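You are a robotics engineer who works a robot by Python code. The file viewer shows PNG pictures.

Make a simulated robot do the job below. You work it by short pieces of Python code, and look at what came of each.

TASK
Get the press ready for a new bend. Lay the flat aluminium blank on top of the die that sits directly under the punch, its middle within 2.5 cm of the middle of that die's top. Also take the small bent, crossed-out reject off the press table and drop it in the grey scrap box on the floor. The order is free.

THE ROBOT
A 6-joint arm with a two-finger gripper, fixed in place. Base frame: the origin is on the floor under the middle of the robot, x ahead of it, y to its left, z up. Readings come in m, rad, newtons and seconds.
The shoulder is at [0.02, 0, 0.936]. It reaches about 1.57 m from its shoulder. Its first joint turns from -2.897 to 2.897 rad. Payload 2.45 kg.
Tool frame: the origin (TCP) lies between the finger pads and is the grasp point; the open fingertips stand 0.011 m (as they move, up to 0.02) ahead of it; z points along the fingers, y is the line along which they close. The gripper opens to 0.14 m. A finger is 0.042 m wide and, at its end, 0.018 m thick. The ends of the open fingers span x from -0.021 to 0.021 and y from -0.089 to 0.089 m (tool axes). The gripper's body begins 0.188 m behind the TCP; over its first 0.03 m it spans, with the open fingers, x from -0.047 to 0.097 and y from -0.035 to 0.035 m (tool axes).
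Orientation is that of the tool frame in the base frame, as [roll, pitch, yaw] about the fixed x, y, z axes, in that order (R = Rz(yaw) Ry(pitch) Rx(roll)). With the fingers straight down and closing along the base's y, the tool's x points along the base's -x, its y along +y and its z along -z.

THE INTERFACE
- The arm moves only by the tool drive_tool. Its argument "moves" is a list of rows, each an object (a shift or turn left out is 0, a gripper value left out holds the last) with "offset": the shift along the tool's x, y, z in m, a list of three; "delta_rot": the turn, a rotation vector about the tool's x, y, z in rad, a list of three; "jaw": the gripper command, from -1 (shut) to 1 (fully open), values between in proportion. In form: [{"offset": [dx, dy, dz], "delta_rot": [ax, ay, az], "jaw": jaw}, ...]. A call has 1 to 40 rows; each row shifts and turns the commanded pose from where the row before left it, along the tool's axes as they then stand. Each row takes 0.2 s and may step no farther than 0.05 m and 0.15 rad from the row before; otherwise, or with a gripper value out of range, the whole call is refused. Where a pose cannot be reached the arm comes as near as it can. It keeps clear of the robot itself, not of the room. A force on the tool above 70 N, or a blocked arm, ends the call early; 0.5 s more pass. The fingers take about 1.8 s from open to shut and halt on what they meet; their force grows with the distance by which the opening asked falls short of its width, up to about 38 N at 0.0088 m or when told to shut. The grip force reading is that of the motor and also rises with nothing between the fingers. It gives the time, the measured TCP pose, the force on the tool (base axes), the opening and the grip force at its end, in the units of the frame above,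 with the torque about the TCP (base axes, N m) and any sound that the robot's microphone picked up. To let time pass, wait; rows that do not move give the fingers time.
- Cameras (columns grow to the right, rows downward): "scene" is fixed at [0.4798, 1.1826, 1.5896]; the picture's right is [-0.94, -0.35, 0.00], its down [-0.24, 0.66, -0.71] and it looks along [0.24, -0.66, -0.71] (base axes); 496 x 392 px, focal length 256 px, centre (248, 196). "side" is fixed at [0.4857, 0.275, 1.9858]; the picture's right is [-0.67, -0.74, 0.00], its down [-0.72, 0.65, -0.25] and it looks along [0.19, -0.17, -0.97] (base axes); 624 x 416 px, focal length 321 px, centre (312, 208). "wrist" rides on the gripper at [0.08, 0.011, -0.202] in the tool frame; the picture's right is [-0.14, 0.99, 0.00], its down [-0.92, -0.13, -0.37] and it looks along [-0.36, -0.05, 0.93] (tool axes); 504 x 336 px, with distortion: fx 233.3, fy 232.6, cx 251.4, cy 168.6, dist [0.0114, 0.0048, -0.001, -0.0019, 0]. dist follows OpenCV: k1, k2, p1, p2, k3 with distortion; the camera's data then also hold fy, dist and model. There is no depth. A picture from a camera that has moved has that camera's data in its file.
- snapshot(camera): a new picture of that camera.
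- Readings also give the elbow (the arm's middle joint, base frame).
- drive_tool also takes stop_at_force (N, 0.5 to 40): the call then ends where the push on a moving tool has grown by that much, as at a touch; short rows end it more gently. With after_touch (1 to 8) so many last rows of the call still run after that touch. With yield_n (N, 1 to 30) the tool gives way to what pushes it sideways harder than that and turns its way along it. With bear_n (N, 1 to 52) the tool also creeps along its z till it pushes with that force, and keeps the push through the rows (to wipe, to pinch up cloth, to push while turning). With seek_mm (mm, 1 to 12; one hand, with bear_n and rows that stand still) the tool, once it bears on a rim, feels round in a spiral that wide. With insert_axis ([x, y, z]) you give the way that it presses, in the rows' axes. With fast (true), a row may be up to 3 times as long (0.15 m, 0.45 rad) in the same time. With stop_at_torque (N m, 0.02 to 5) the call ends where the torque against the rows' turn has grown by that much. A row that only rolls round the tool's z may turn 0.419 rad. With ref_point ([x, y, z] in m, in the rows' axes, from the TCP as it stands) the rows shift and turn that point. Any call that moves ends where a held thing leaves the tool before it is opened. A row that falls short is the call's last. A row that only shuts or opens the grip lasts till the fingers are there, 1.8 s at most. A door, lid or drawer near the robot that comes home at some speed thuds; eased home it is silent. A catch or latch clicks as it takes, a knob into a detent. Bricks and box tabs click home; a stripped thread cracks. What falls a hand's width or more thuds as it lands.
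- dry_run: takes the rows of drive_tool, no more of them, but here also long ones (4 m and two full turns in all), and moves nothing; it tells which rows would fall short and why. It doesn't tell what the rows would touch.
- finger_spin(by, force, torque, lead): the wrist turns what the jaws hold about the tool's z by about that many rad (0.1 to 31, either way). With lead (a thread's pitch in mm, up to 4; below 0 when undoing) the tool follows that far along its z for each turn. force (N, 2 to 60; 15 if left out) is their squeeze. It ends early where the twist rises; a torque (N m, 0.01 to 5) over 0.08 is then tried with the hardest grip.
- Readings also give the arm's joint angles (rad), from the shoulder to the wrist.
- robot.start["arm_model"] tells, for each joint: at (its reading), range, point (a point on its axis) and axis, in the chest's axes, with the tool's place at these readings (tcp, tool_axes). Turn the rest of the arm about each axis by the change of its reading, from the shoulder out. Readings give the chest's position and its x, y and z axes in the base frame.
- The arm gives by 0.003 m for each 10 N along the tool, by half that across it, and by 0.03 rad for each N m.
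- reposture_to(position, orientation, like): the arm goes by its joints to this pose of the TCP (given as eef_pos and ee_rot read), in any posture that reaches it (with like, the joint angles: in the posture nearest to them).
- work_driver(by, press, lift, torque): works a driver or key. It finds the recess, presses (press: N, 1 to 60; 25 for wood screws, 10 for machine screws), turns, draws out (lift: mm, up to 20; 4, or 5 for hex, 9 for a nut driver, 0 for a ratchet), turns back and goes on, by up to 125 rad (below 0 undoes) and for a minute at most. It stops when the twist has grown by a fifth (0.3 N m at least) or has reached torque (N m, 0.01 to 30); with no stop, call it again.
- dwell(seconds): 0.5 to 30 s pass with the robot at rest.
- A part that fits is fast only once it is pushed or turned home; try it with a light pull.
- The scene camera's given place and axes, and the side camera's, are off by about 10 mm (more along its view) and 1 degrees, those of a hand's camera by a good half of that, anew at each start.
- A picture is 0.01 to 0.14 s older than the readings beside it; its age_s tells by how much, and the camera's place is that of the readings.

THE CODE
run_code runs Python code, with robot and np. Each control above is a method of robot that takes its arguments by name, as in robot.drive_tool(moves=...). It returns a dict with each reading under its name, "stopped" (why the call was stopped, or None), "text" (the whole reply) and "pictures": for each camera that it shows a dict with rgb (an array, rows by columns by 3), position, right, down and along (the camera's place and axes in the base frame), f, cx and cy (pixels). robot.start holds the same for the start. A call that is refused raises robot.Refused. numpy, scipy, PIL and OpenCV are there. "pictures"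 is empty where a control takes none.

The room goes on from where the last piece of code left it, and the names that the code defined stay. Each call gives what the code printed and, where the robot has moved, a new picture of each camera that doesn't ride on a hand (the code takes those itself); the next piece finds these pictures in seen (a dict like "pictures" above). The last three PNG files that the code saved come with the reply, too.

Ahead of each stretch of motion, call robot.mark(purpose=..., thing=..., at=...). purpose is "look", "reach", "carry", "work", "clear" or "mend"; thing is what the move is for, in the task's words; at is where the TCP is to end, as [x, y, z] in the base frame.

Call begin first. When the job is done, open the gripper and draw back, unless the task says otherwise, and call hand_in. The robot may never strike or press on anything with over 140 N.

Request:
begin()

```text
The code runs in /workdir/runs/start0.
time_s: 0.0
eef_pos: [0.7077, -0.2471, 1.3488]
ee_rot: [3.141, -0.001, -3.141]
ft_force: [0.0, 0.1, -0.6]
ft_torque: [-0.02, -0.01, 0.0]
grip_width: 0.14
gripper_force: 0.0
joint angles: [0.346, 0.194, 0.0, 1.363, 0.0, 1.585, -0.346]
elbow: [0.1905, -0.064, 1.6152]
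chest position: [-0.0002, -0.0002, 0.9365]
chest axes: [[1.0, -0.0002, -0.0001], [0.0002, 1.0, 0.0], [0.0001, 0.0, 1.0]]
at 0 s; pictures: scene, side
```

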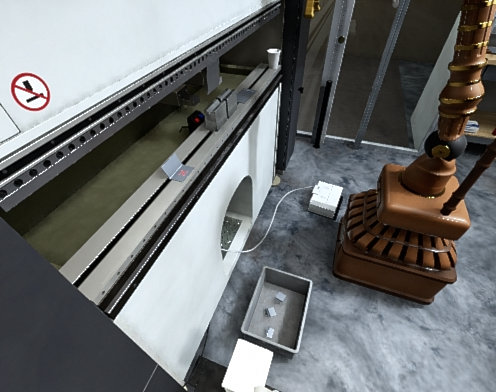

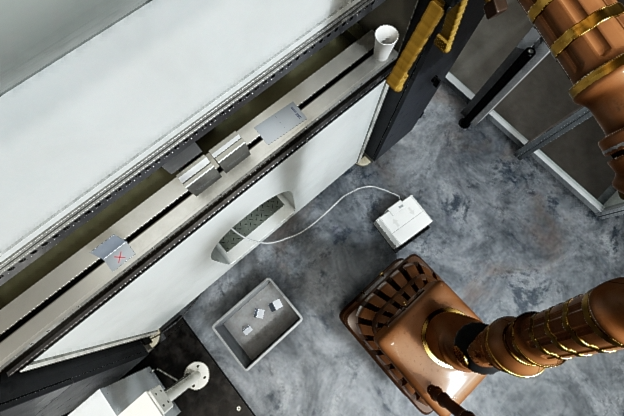

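```python
from PIL import Image
import cv2, json
print(robot.start.keys())
print(robot.start['arm_model'])
for k,v in robot.start['pictures'].items():
    print(k,{a:b for a,b in v.items() if a!='rgb'})
P=robot.start['pictures']
def up(rgb,box,s,name):
    im=Image.fromarray(rgb).crop(box); im=im.resize((im.width*s,im.height*s),Image.BICUBIC); im.save(name)
w=robot.snapshot(camera='wrist')
print(w['text'])
W0=w['pictures']['wrist']
print({a:b for a,b in W0.items() if a!='rgb'})
up(W0['rgb'],(0,0,504,336),2,'w.png')
up(P['side']['rgb'],(150,80,330,220),6,'a.png')
up(P['scene']['rgb'],(140,40,300,200),6,'b.png')
```

```text
dict_keys(['stopped', 'text', 'time_s', 'eef_pos', 'ee_rot', 'ft_force', 'ft_torque', 'grip_width', 'gripper_force', 'joint angles', 'elbow', 'chest position', 'chest axes', 'pictures', 'arm_model'])
{'at': [0.34523, 0.19338, 0.0, 1.36363, -0.00017, 1.58458, -0.34505], 'range': [[-2.86234, 2.86234], [-1.46608, 2.05949], [0.0, 0.0], [0.03491, 2.56563], [-2.86234, 2.86234], [-2.00713, 2.00713], [-3.00197, 3.00197]], 'point': [[0.0199, 0.0, -0.2169], [0.0199, 0.0, 0.0003], [0.0579, -0.0136, 0.2064], [0.1909, -0.0615, 0.678], [0.3559, -0.1208, 0.7285], [0.7078, -0.2474, 0.7336], [0.7078, -0.2474, 0.6636]], 'axis': [[0.0001, 0.0, -1.0], [0.3384, 0.941, 0.0], [0.0, 0.0, 0.0], [0.3384, 0.941, 0.0], [0.9409, -0.3384, 0.0138], [0.3384, 0.941, -0.0001], [0.0, -0.0001, -1.0]], 'slides': [False, False, False, False, False, False, False], 'tcp': [0.7078, -0.2474, 0.4136], 'tool_axes': [[-1.0, 0.0003, 0.0], [0.0003, 1.0, -0.0001], [0.0, -0.0001, -1.0]]}
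scene {'position': array([0.4798, 1.1826, 1.5896]), 'right': array([-0.9381, -0.3464,  0.    ]), 'down': array([-0.2449,  0.6631, -0.7073]), 'along': array([ 0.245 , -0.6635, -0.7069]), 'f': 256.1, 'cx': 248.0, 'cy': 196.0, 'age_s': 0.045}
wrist {'position': array([ 0.6271, -0.2368,  1.5506]), 'right': array([0.1399, 0.9901, 0.0015]), 'down': array([ 0.9205, -0.1306,  0.3685]), 'along': array([ 0.365 , -0.0501, -0.9296]), 'f': 233.3, 'cx': 251.4, 'cy': 168.6, 'fy': 232.6, 'dist': array([ 0.0114,  0.0048, -0.001 , -0.0019,  0.    ]), 'model': 'radial', 'age_s': 0.035}
side {'position': array([0.4857, 0.275 , 1.9858]), 'right': array([-0.6679, -0.7443,  0.    ]), 'down': array([-0.72  ,  0.6461, -0.2533]), 'along': array([ 0.1885, -0.1692, -0.9674]), 'f': 321.3, 'cx': 312.0, 'cy': 208.0, 'age_s': 0.024}
taken
{'position': array([ 0.6271, -0.2368,  1.5506]), 'right': array([0.1399, 0.9901, 0.0015]), 'down': array([ 0.9205, -0.1306,  0.3685]), 'along': array([ 0.365 , -0.0501, -0.9296]), 'f': 233.3, 'cx': 251.4, 'cy': 168.6, 'fy': 232.6, 'dist': array([ 0.0114,  0.0048, -0.001 , -0.0019,  0.    ]), 'model': 'radial', 'age_s': 0.035}
at 0 s; pictures: w.png, a.png, b.png
```

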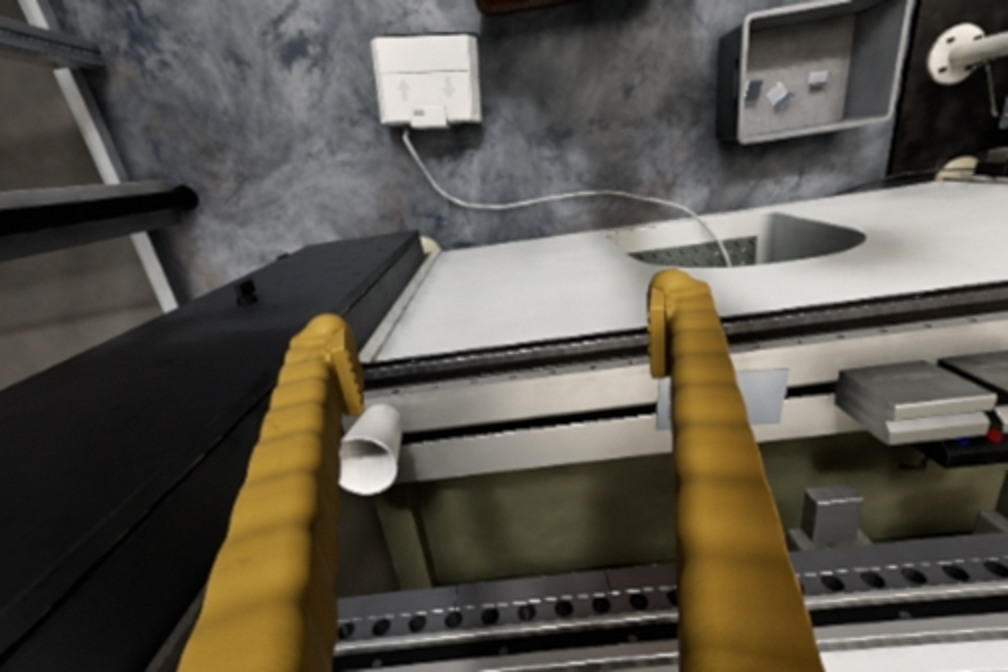

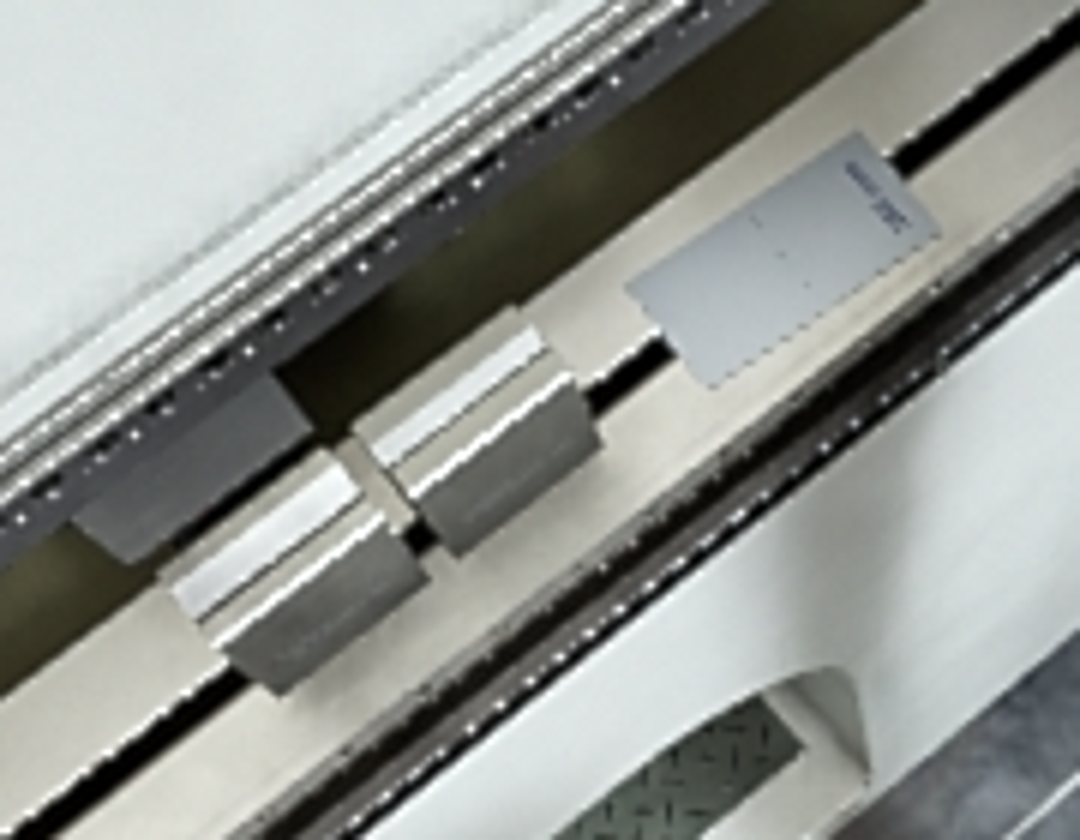

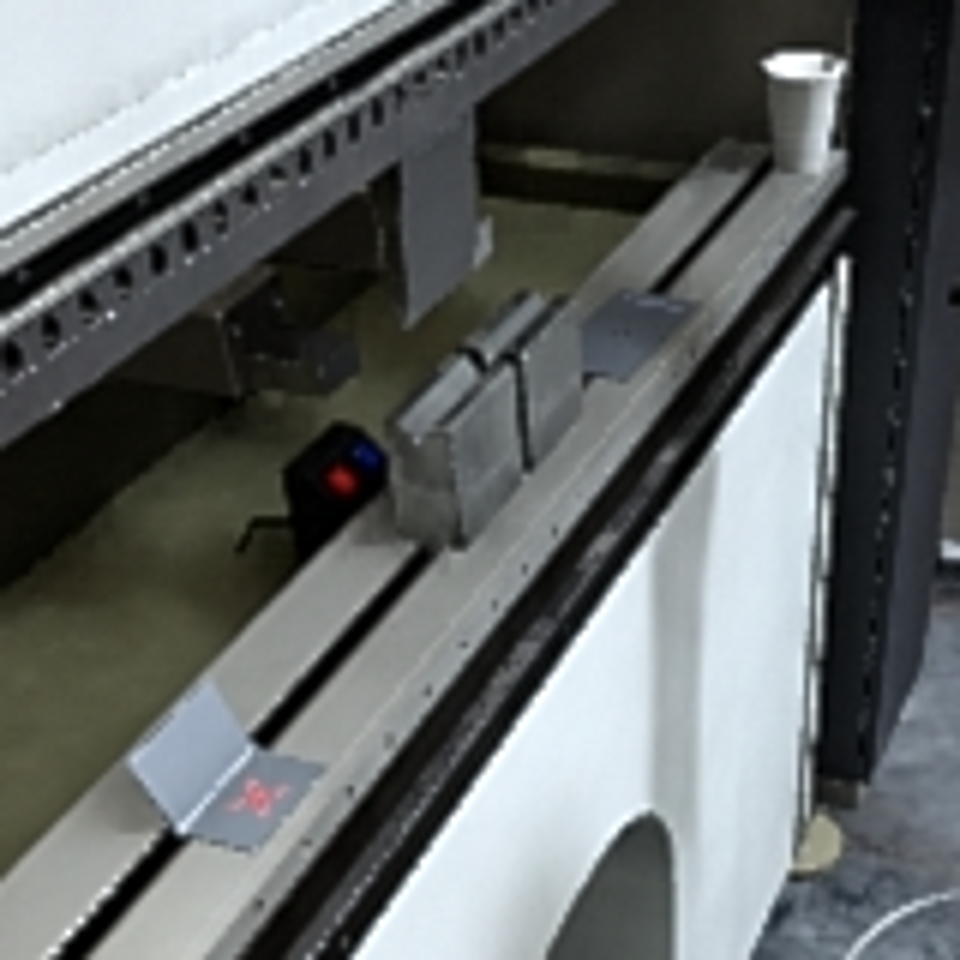

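```python
from PIL import ImageDraw
def avg(cam,n=6):
    ps=[robot.snapshot(camera=cam)['pictures'][cam] for i in range(n)]
    p=dict(ps[-1]); p['rgb']=np.mean([q['rgb'].astype(float) for q in ps],0).round().astype(np.uint8); return p
SC=avg('scene');SI=avg('side');W0=avg('wrist')
def zoom(p,box,s,name,grid=10,pts=None,gamma=1.0):
    rgb=p['rgb'] if isinstance(p,dict) else p
    if gamma!=1: rgb=(255*(rgb/255.)**gamma).astype(np.uint8)
    im=Image.fromarray(rgb).crop(box); im=im.resize((im.width*s,im.height*s),Image.BICUBIC)
    d=ImageDraw.Draw(im)
    if grid:
        for u in range(-(-box[0]//grid)*grid,box[2],grid):
            x=(u-box[0])*s; d.line([x,0,x,8],fill='yellow'); d.text((x+2,8),str(u),fill='red')
        for v in range(-(-box[1]//grid)*grid,box[3],grid):
            y=(v-box[1])*s; d.line([0,y,8,y],fill='yellow'); d.text((10,y-4),str(v),fill='red')
    if pts is not None:
        for q in pts:
            x=(q[0]-box[0])*s;y=(q[1]-box[1])*s
            d.ellipse([x-3,y-3,x+3,y+3],outline='lime')
    im.save(name)
def ray(p,uv):
    if 'dist' in p:
        K=np.array([[p['f'],0,p['cx']],[0,p['fy'],p['cy']],[0,0,1]])
        x,y=cv2.undistortPoints(np.array([[uv]],float),K,np.array(p['dist']))[0,0]
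    else:
        x=(uv[0]-p['cx'])/p['f'];y=(uv[1]-p['cy'])/p['f']
    d=x*np.array(p['right'])+y*np.array(p['down'])+np.array(p['along'])
    return np.array(p['position']),d/np.linalg.norm(d)
def proj(p,X):
    X=np.atleast_2d(X)-np.array(p['position'])
    c=np.stack([X@p['right'],X@p['down'],X@p['along']],1)
    K=np.array([[p['f'],0,p['cx']],[0,p.get('fy',p['f']),p['cy']],[0,0,1]])
    return cv2.projectPoints(c,np.zeros(3),np.zeros(3),K,np.array(p.get('dist',np.zeros(5))))[0][:,0].squeeze()
def tri(obs):
    A=np.zeros((3,3));b=np.zeros(3)
    for p,uv in obs:
        o,d=ray(p,uv);M=np.eye(3)-np.outer(d,d);A+=M;b+=M@o
    X=np.linalg.solve(A,b)
    return X,[np.round(proj(p,X)-uv,1) for p,uv in obs]
def onz(p,uv,z):
    o,d=ray(p,uv);return o+d*(z-o[2])/d[2]
np.set_printoptions(precision=4,suppress=True)
zoom(SI,(0,0,624,416),2,'a.png',50)
zoom(SC,(0,0,496,392),2,'b.png',50)
zoom(W0,(304,140,504,336),5,'c.png',10)
```

```text
at 0 s; pictures: a.png, b.png, c.png
```

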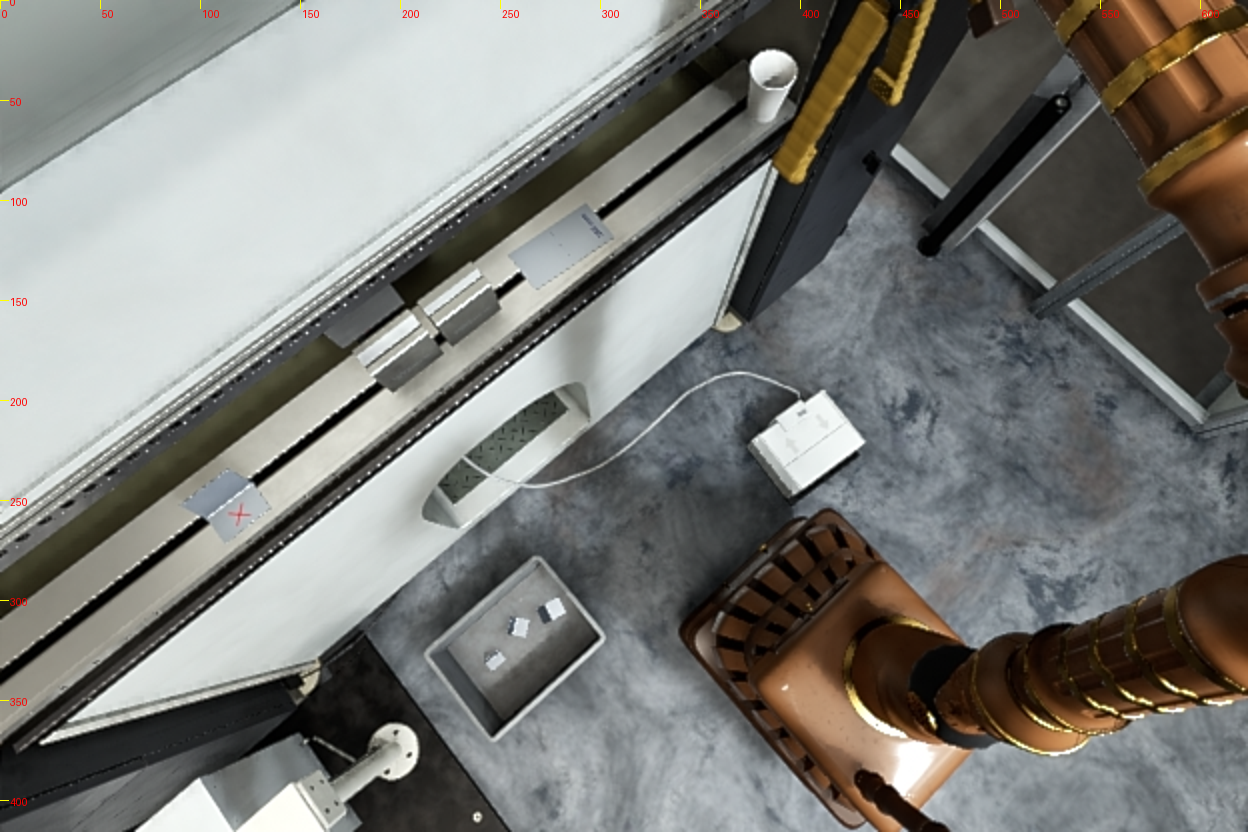

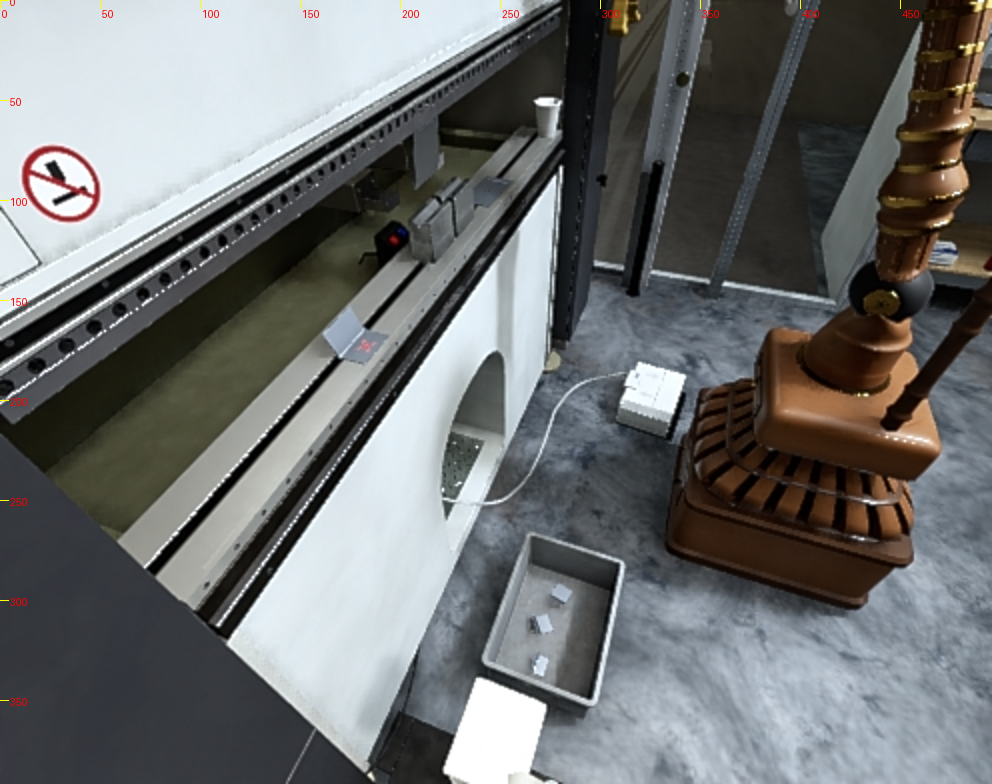

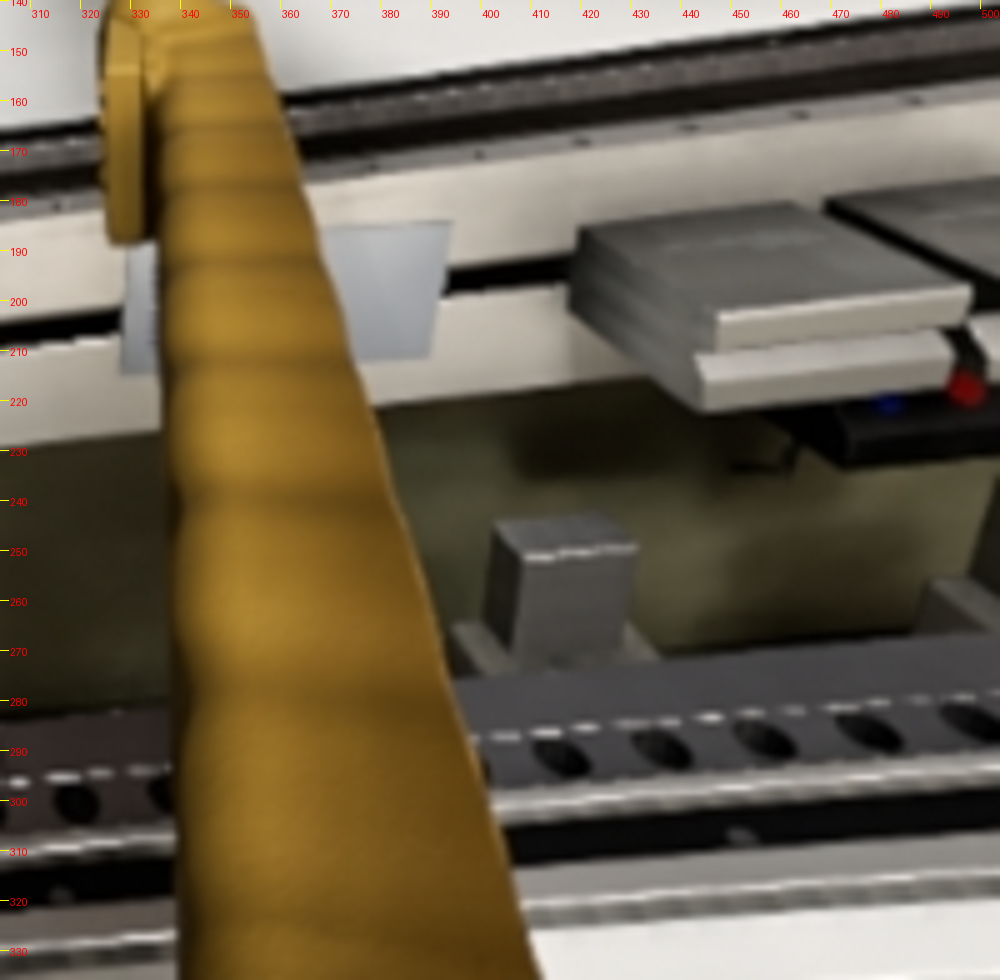

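```python
zoom(SI,(155,115,265,205),10,'a.png',10)
zoom(SC,(195,50,275,140),12,'b.png',10,gamma=0.8)
zoom(SI,(240,90,320,160),12,'c.png',10)
```

```text
at 0 s; pictures: a.png, b.png, c.png
```

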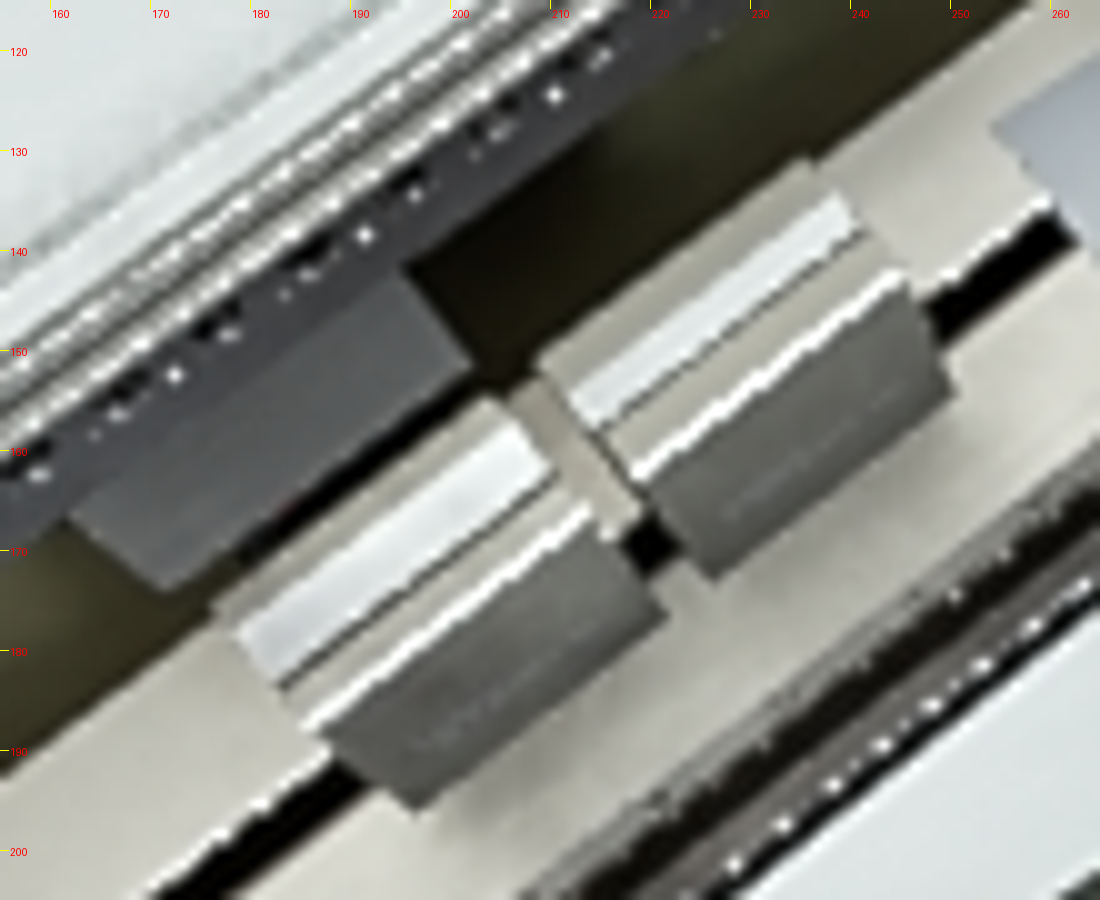

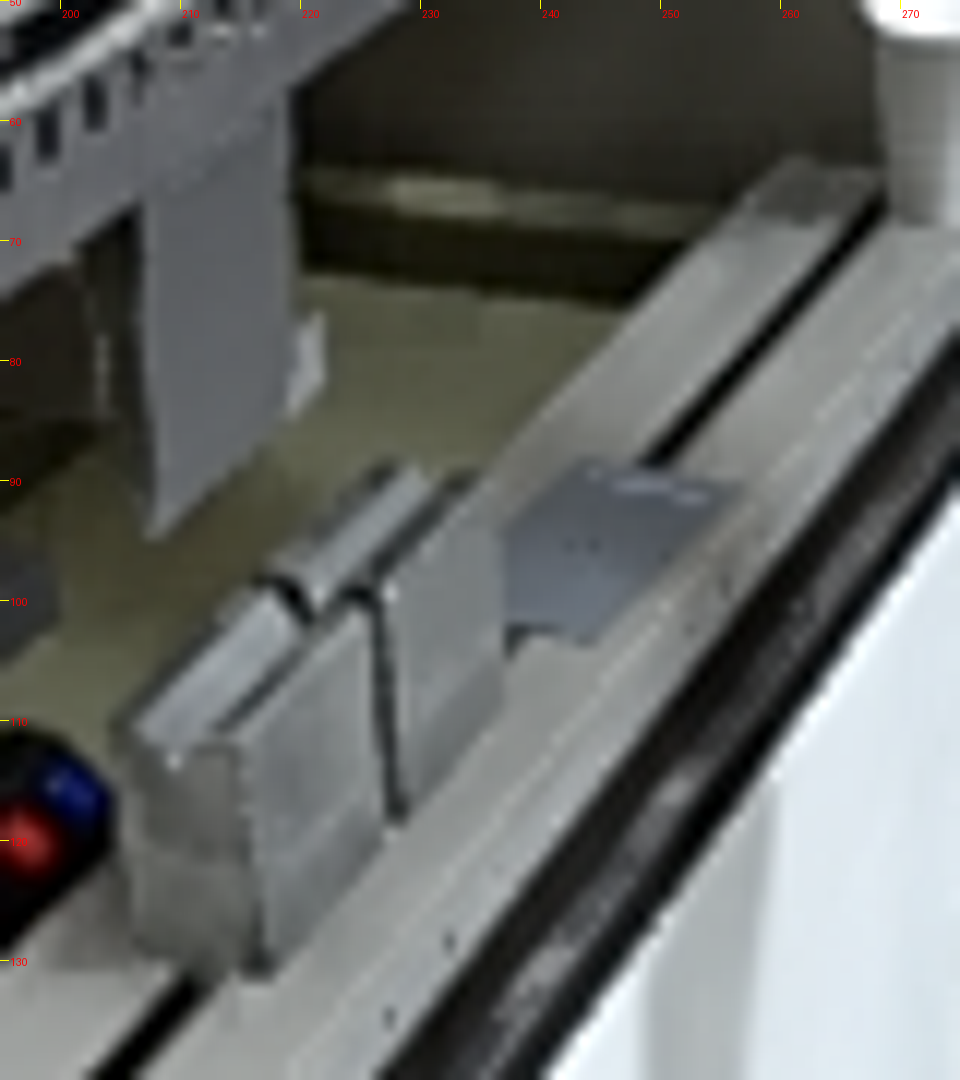

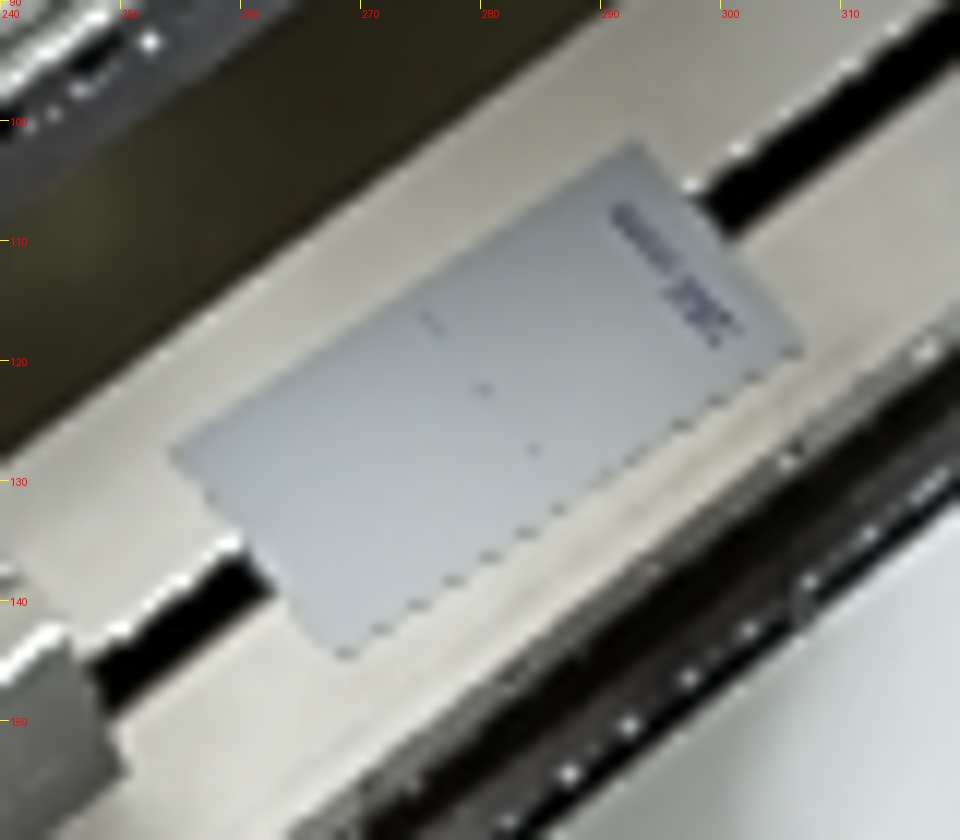

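```python
zoom(SI,(80,220,150,285),14,'a.png',10)
zoom(SC,(150,140,210,195),16,'b.png',10)
zoom(W0,(170,0,504,140),4,'c.png',20)
```

```text
at 0 s; pictures: a.png, b.png, c.png
```

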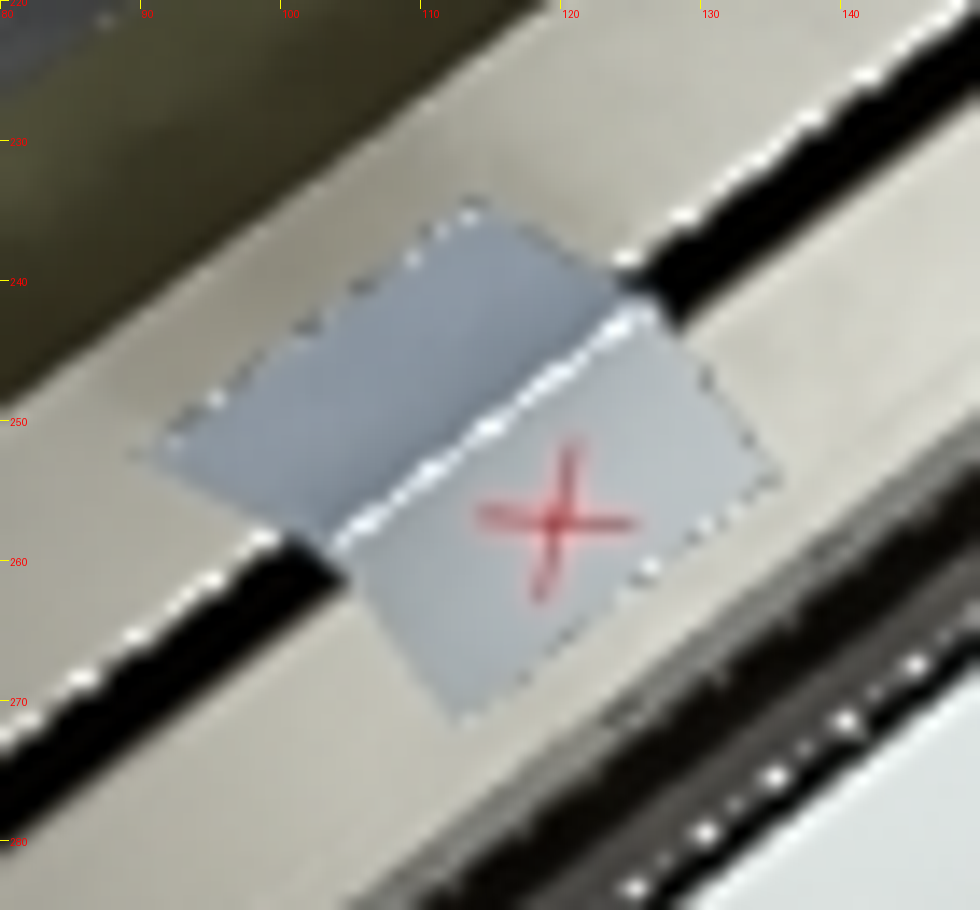

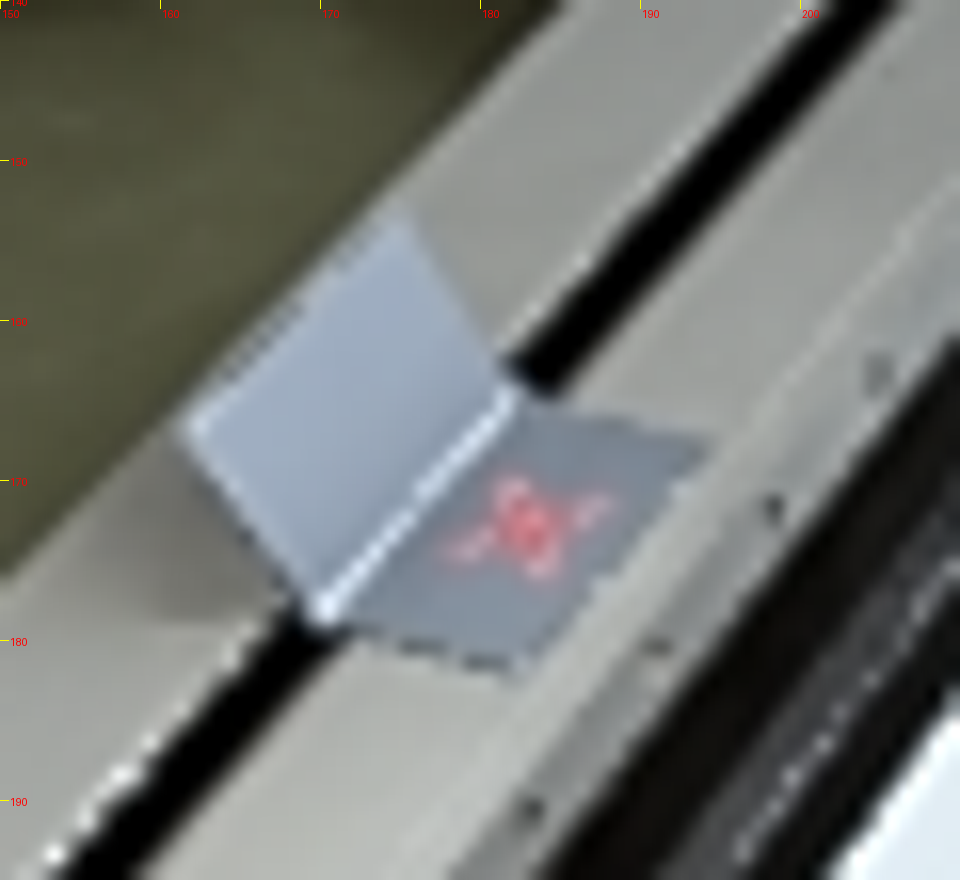

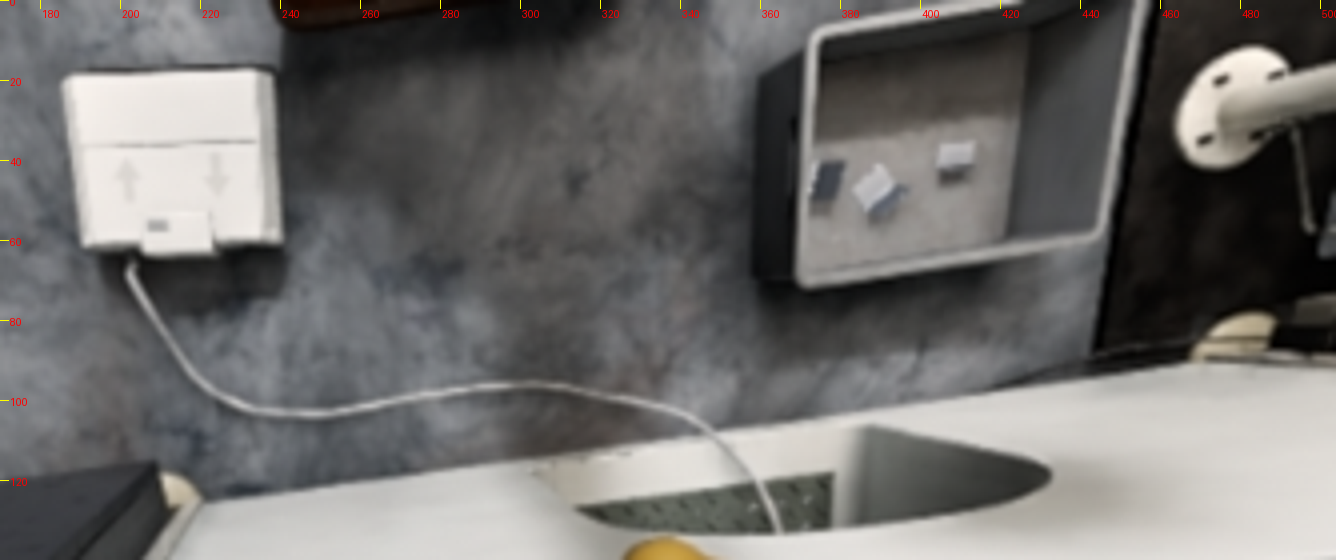

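```python
from scipy.spatial.transform import Rotation as Ro
from scipy.optimize import least_squares
OBS={
'bFR':dict(SI=(292.8,101.5),SC=(243.5,88),W0=(328,215)),
'bNR':dict(SI=(307.2,119.2),SC=(257,90.3)),
'bNL':dict(SI=(268.5,145),SC=(244.3,103.5),W0=(394.5,184)),
'bFL':dict(SI=(253.8,127.6),W0=(390,211.5)),
'd2bNR':dict(SI=(250.7,154.3),W0=(419.5,185.5),SC=(237,109)),
'd2bNL':dict(SI=(226.5,173.2),W0=(462,180.3),SC=(228.3,118.7)),
'd2NR':dict(SI=(245.5,142.5),W0=(447.5,202.3),SC=(235.3,89.7)),
'd2NL':dict(SI=(218.7,163.2),W0=(498,196.7),SC=(227,99.5)),
'd2FR':dict(SI=(235.3,130.3),W0=(444,222),SC=(227.5,88.5)),
'd2FL':dict(SI=(208.3,151),SC=(217,97.5)),
'd1bNR':dict(SI=(222,176.5),W0=(469,180)),
'd1bNL':dict(SI=(196.5,196.2),SC=(217,131.7)),
'd1NR':dict(SI=(214,166.3),SC=(225.3,100.5)),
'd1NL':dict(SI=(186,188.3),SC=(215,112)),
'd1FR':dict(SI=(203.7,154.2),SC=(215,99.3)),
'd1FL':dict(SI=(175.8,175.7),SC=(204,110.3)),
'pR':dict(SI=(202.3,151.5),SC=(219.5,84.5)),
'pL':dict(SI=(171.3,174.3),SC=(208,95.2)),
'rTL':dict(SI=(89.7,252.3),SC=(161.3,166.3)),
'rTR':dict(SI=(113.8,234.2),SC=(175,153)),
'rBL':dict(SI=(103.5,259),SC=(170,178.7)),
'rBR':dict(SI=(126.3,241.3),SC=(182,164)),
'rNL':dict(SI=(112.8,271.7),SC=(182.5,182.2)),
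'rNR':dict(SI=(135.7,254),SC=(194.7,167.5)),
'rX':dict(SI=(119.6,257.2),SC=(183,173)),
'xFR':dict(SI=(268.5,278.5),SC=(264,266.5),W0=(369.5,72)),
'xNR':dict(SI=(302.5,318),SC=(312,281),W0=(372,8)),
'xNL':dict(SI=(247,369.5),SC=(298.5,353)),
'xFL':dict(SI=(212.5,327.5),SC=(241,332),W0=(446,59)),
'cup':dict(SI=(386.5,34.3),SC=(273.7,50.8),W0=(183.5,232.5)),
's2':dict(SI=(259.3,313.5),SC=(271,312),W0=(389.5,47.5)),
's3':dict(SI=(247.3,330),SC=(270,332),W0=(409,40)),
}
CAMS=dict(SI=SI,SC=SC,W0=W0)
def adj(p,e):
    # e: camera-frame rotation and shift
    R=np.stack([p['right'],p['down'],p['along']],1); q=dict(p)
    q['position']=np.array(p['position'])+R@e[3:]
    R=R@Ro.from_rotvec(e[:3]).as_matrix(); q['right'],q['down'],q['along']=R.T; return q
def bundle(extra=None):
    names=list(OBS)
    X0=np.array([tri([(CAMS[c],np.array(uv)) for c,uv in OBS[n].items()])[0] for n in names])
    def cams(x): return {c:adj(p,x[0:6] if c.startswith('SI') else x[6:12] if c.startswith('SC') else x[12:18]) for c,p in CAMS.items()}
    sg=np.r_[[.012]*3,.007,.007,.014,[.012]*3,.007,.007,.014,[.007]*3,.004,.004,.007]
    def f(x):
        C=cams(x);X=x[18:].reshape(-1,3);r=[x[:18]/sg]
        for c in C:
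            idx=[i for i,n in enumerate(names) if c in OBS[n]]
            if idx: r.append(((np.atleast_2d(proj(C[c],X[idx]))-np.array([OBS[names[i]][c] for i in idx]))/0.5).ravel())
        if extra: r.append(extra(dict(zip(names,X)),C))
        return np.concatenate(r)
    s=least_squares(f,np.r_[np.zeros(18),X0.ravel()],loss='soft_l1',x_scale=0.01)
    return cams(s.x),dict(zip(names,s.x[18:].reshape(-1,3))),s,dict(zip(names,X0))
def ex(X,C):
    t=[X[n][2] for n in ['bFR','bNR','bNL','bFL','d2bNR','d2bNL','d1bNR','d1bNL','rNL','rNR','rX']]
    return np.r_[(np.array(t)-np.mean(t))/0.003,(X['s2'][2]-.02)/.01,(X['s3'][2]-.02)/.01]
C,X,s,X0=bundle(ex)
print(s.x[:18].reshape(3,6),s.cost)
for n in X: print(n,X[n],X0[n],[np.round(proj(C[c],X[n])-uv,1) for c,uv in OBS[n].items()])
```

```text
[[-0.0087  0.0009 -0.0101 -0.0014 -0.004   0.0016]
 [ 0.0007 -0.0125  0.015  -0.0018  0.0004  0.005 ]
 [ 0.0003  0.0018 -0.0014  0.0002 -0.0016 -0.0036]] 19.5013388198995
bFR [ 0.9849 -0.0831  1.0338] [ 0.9809 -0.0882  1.0383] [array([ 0.3, -0.2]), array([-0.3,  0.3]), array([ 0.2, -0.1])]
bNR [ 0.9043 -0.0746  1.0348] [ 0.9005 -0.0803  1.0388] [array([-0.1, -0.1]), array([0.2, 0.3])]
bNL [0.9174 0.0796 1.0337] [0.9154 0.0734 1.0354] [array([-0.2,  0. ]), array([-0. , -0.2]), array([-0.1, -0.2])]
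bFL [0.9968 0.0756 1.0332] [0.9978 0.0697 1.0369] [array([-0. , -0.1]), array([ 0. , -0.1])]
d2bNR [0.9307 0.1417 1.0325] [0.929  0.1354 1.0336] [array([-0.1, -0.2]), array([ 0. , -0.2]), array([-0.1, -0.2])]
d2bNL [0.9304 0.24   1.0335] [0.93   0.2334 1.0334] [array([-0.4,  0. ]), array([-0.1, -0. ]), array([ 0.3, -0.1])]
d2NR [0.9294 0.1419 1.1192] [0.9293 0.1358 1.121 ] [array([-0. , -0.1]), array([0.1, 0.2]), array([0.8, 0.6])]
d2NL [0.929  0.2406 1.1197] [0.929  0.2342 1.1199] [array([-0.1,  0. ]), array([-0. ,  0.1]), array([0.3, 0.1])]
d2FR [0.9772 0.1404 1.1214] [0.9741 0.1333 1.1231] [array([0.3, 0.3]), array([0., 0.]), array([-1.2, -0.2])]
d2FL [0.9772 0.24   1.1221] [0.9767 0.2329 1.1211] [array([0.1, 0.1]), array([-0.2, -0.1])]
d1bNR [0.9312 0.2563 1.0337] [0.9346 0.2509 1.0347] [array([-0.2, -0.2]), array([-0. , -0.2])]
d1bNL [0.9318 0.3546 1.033 ] [0.9315 0.3479 1.0311] [array([-0.1, -0.1]), array([0.2, 0. ])]
d1NR [0.9297 0.2564 1.122 ] [0.9291 0.25   1.1218] [array([-0.1, -0.1]), array([0.3, 0.1])]
d1NL [0.93   0.3556 1.1194] [0.93   0.3493 1.1185] [array([-0.1, -0.1]), array([0.2, 0.1])]
d1FR [0.9788 0.256  1.1209] [0.9784 0.2489 1.1197] [array([0.1, 0.1]), array([-0.2, -0.1])]
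d1FL [0.9791 0.3551 1.1192] [0.9796 0.3483 1.1172] [array([0.1, 0.1]), array([-0.1, -0. ])]
pR [0.9516 0.2554 1.1845] [0.9511 0.249  1.1842] [array([0.1, 0.1]), array([-0.2, -0.1])]
pL [0.9536 0.3556 1.183 ] [0.9534 0.3492 1.1821] [array([0.2, 0.2]), array([-0.4, -0.2])]
rTL [0.9746 0.6723 1.0801] [0.9777 0.6665 1.0747] [array([-0.1, -0.1]), array([0.1, 0. ])]
rTR [0.9735 0.5937 1.0793] [0.9757 0.5875 1.0748] [array([0.1, 0.1]), array([-0.1, -0.1])]
rBL [0.9554 0.6727 1.0338] [0.9578 0.6668 1.0282] [array([0.1, 0.1]), array([-0.1, -0. ])]
rBR [0.9552 0.5932 1.0358] [0.9569 0.587  1.0314] [array([-0.1, -0.1]), array([0.2, 0.1])]
rNL [0.9074 0.6731 1.0326] [0.9091 0.6674 1.0276] [array([-0.1, -0. ]), array([ 0.1, -0. ])]
rNR [0.9057 0.5939 1.0337] [0.9065 0.5878 1.0304] [array([ 0., -0.]), array([0., 0.])]
rX [0.9286 0.6341 1.0345] [0.9299 0.6281 1.0304] [array([ 0.1, -0. ]), array([-0.1,  0.1])]
xFR [0.6919 0.4062 0.1797] [0.687  0.4007 0.1844] [array([-0.1, -1.3]), array([0.1, 0.2]), array([ 0.1, -0.3])]
xNR [0.4025 0.4022 0.1816] [0.4004 0.3974 0.1899] [array([1. , 0.3]), array([-0.1, -0. ]), array([0.2, 0.5])]
xNL [0.4017 0.7872 0.1681] [0.3959 0.7807 0.1864] [array([0.5, 0.6]), array([-1.1, -0.1])]
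xFL [0.688  0.7963 0.1851] [0.6858 0.7892 0.1839] [array([-0.9,  0.1]), array([ 0.4, -0.1]), array([-0.2,  0.1])]
cup [ 0.9221 -0.4277  1.1263] [ 0.9165 -0.4278  1.1338] [array([-0.1,  0.6]), array([ 0.1, -0.1]), array([-0.2,  0.2])]
s2 [0.5853 0.5891 0.0197] [0.5819 0.5821 0.0242] [array([ 0. , -0.1]), array([0.2, 0.1]), array([0.1, 0.1])]
s3 [0.561  0.697  0.0189] [0.5579 0.69   0.0234] [array([ 0.1, -0.3]), array([-0.1,  0.1]), array([ 0.1, -0.2])]
at 0 s; pictures: none, as the robot has not moved
```

```python
def unwrap(p,ys,angs,x0=0.92):
    # image as function of (depression angle in x-z plane, y on plane x=x0)
    o=np.array(p['position'])
    A,Y=np.meshgrid(np.radians(angs),ys,indexing='ij')
    Pts=np.stack([np.full_like(A,x0),Y,o[2]-(x0-o[0])*np.tan(A)],-1).reshape(-1,3)
    uv=proj(p,Pts).reshape(len(angs),len(ys),2).astype(np.float32)-0.5
    return cv2.remap(p['rgb'],uv[...,0],uv[...,1],cv2.INTER_CUBIC)
def ortho(p,o,du,dv,nu,nv):
    U,V=np.meshgrid(np.arange(nu),np.arange(nv))
    Pts=np.array(o)+U[...,None]*np.array(du)+V[...,None]*np.array(dv)
    uv=proj(p,Pts.reshape(-1,3)).reshape(nv,nu,2).astype(np.float32)-0.5
    return cv2.remap(p['rgb'],uv[...,0],uv[...,1],cv2.INTER_CUBIC)
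ims=[ortho(C[c],(0.92,0.4,1.55),(0,-0.001,0),(0,0,-0.0006),450,1100) for c in ['SI','SC','W0']]
im=Image.fromarray((255*(np.hstack(ims)/255.)**0.7).astype(np.uint8));d=ImageDraw.Draw(im)
for z in np.arange(0.9,1.55,0.02):
    y=(1.55-z)/0.0006
    for x in (0,450,900): d.line([x,y,x+10,y],fill='red');d.text((x+12,y-5),'%.2f'%z,fill='red')
im.save('a.png')
zoom(SI,(370,0,520,110),8,'b.png',10,gamma=0.8)
zoom(W0,(120,120,380,250),5,'c.png',10,gamma=0.8)
```

```text
at 0 s; pictures: a.png, b.png, c.png
```

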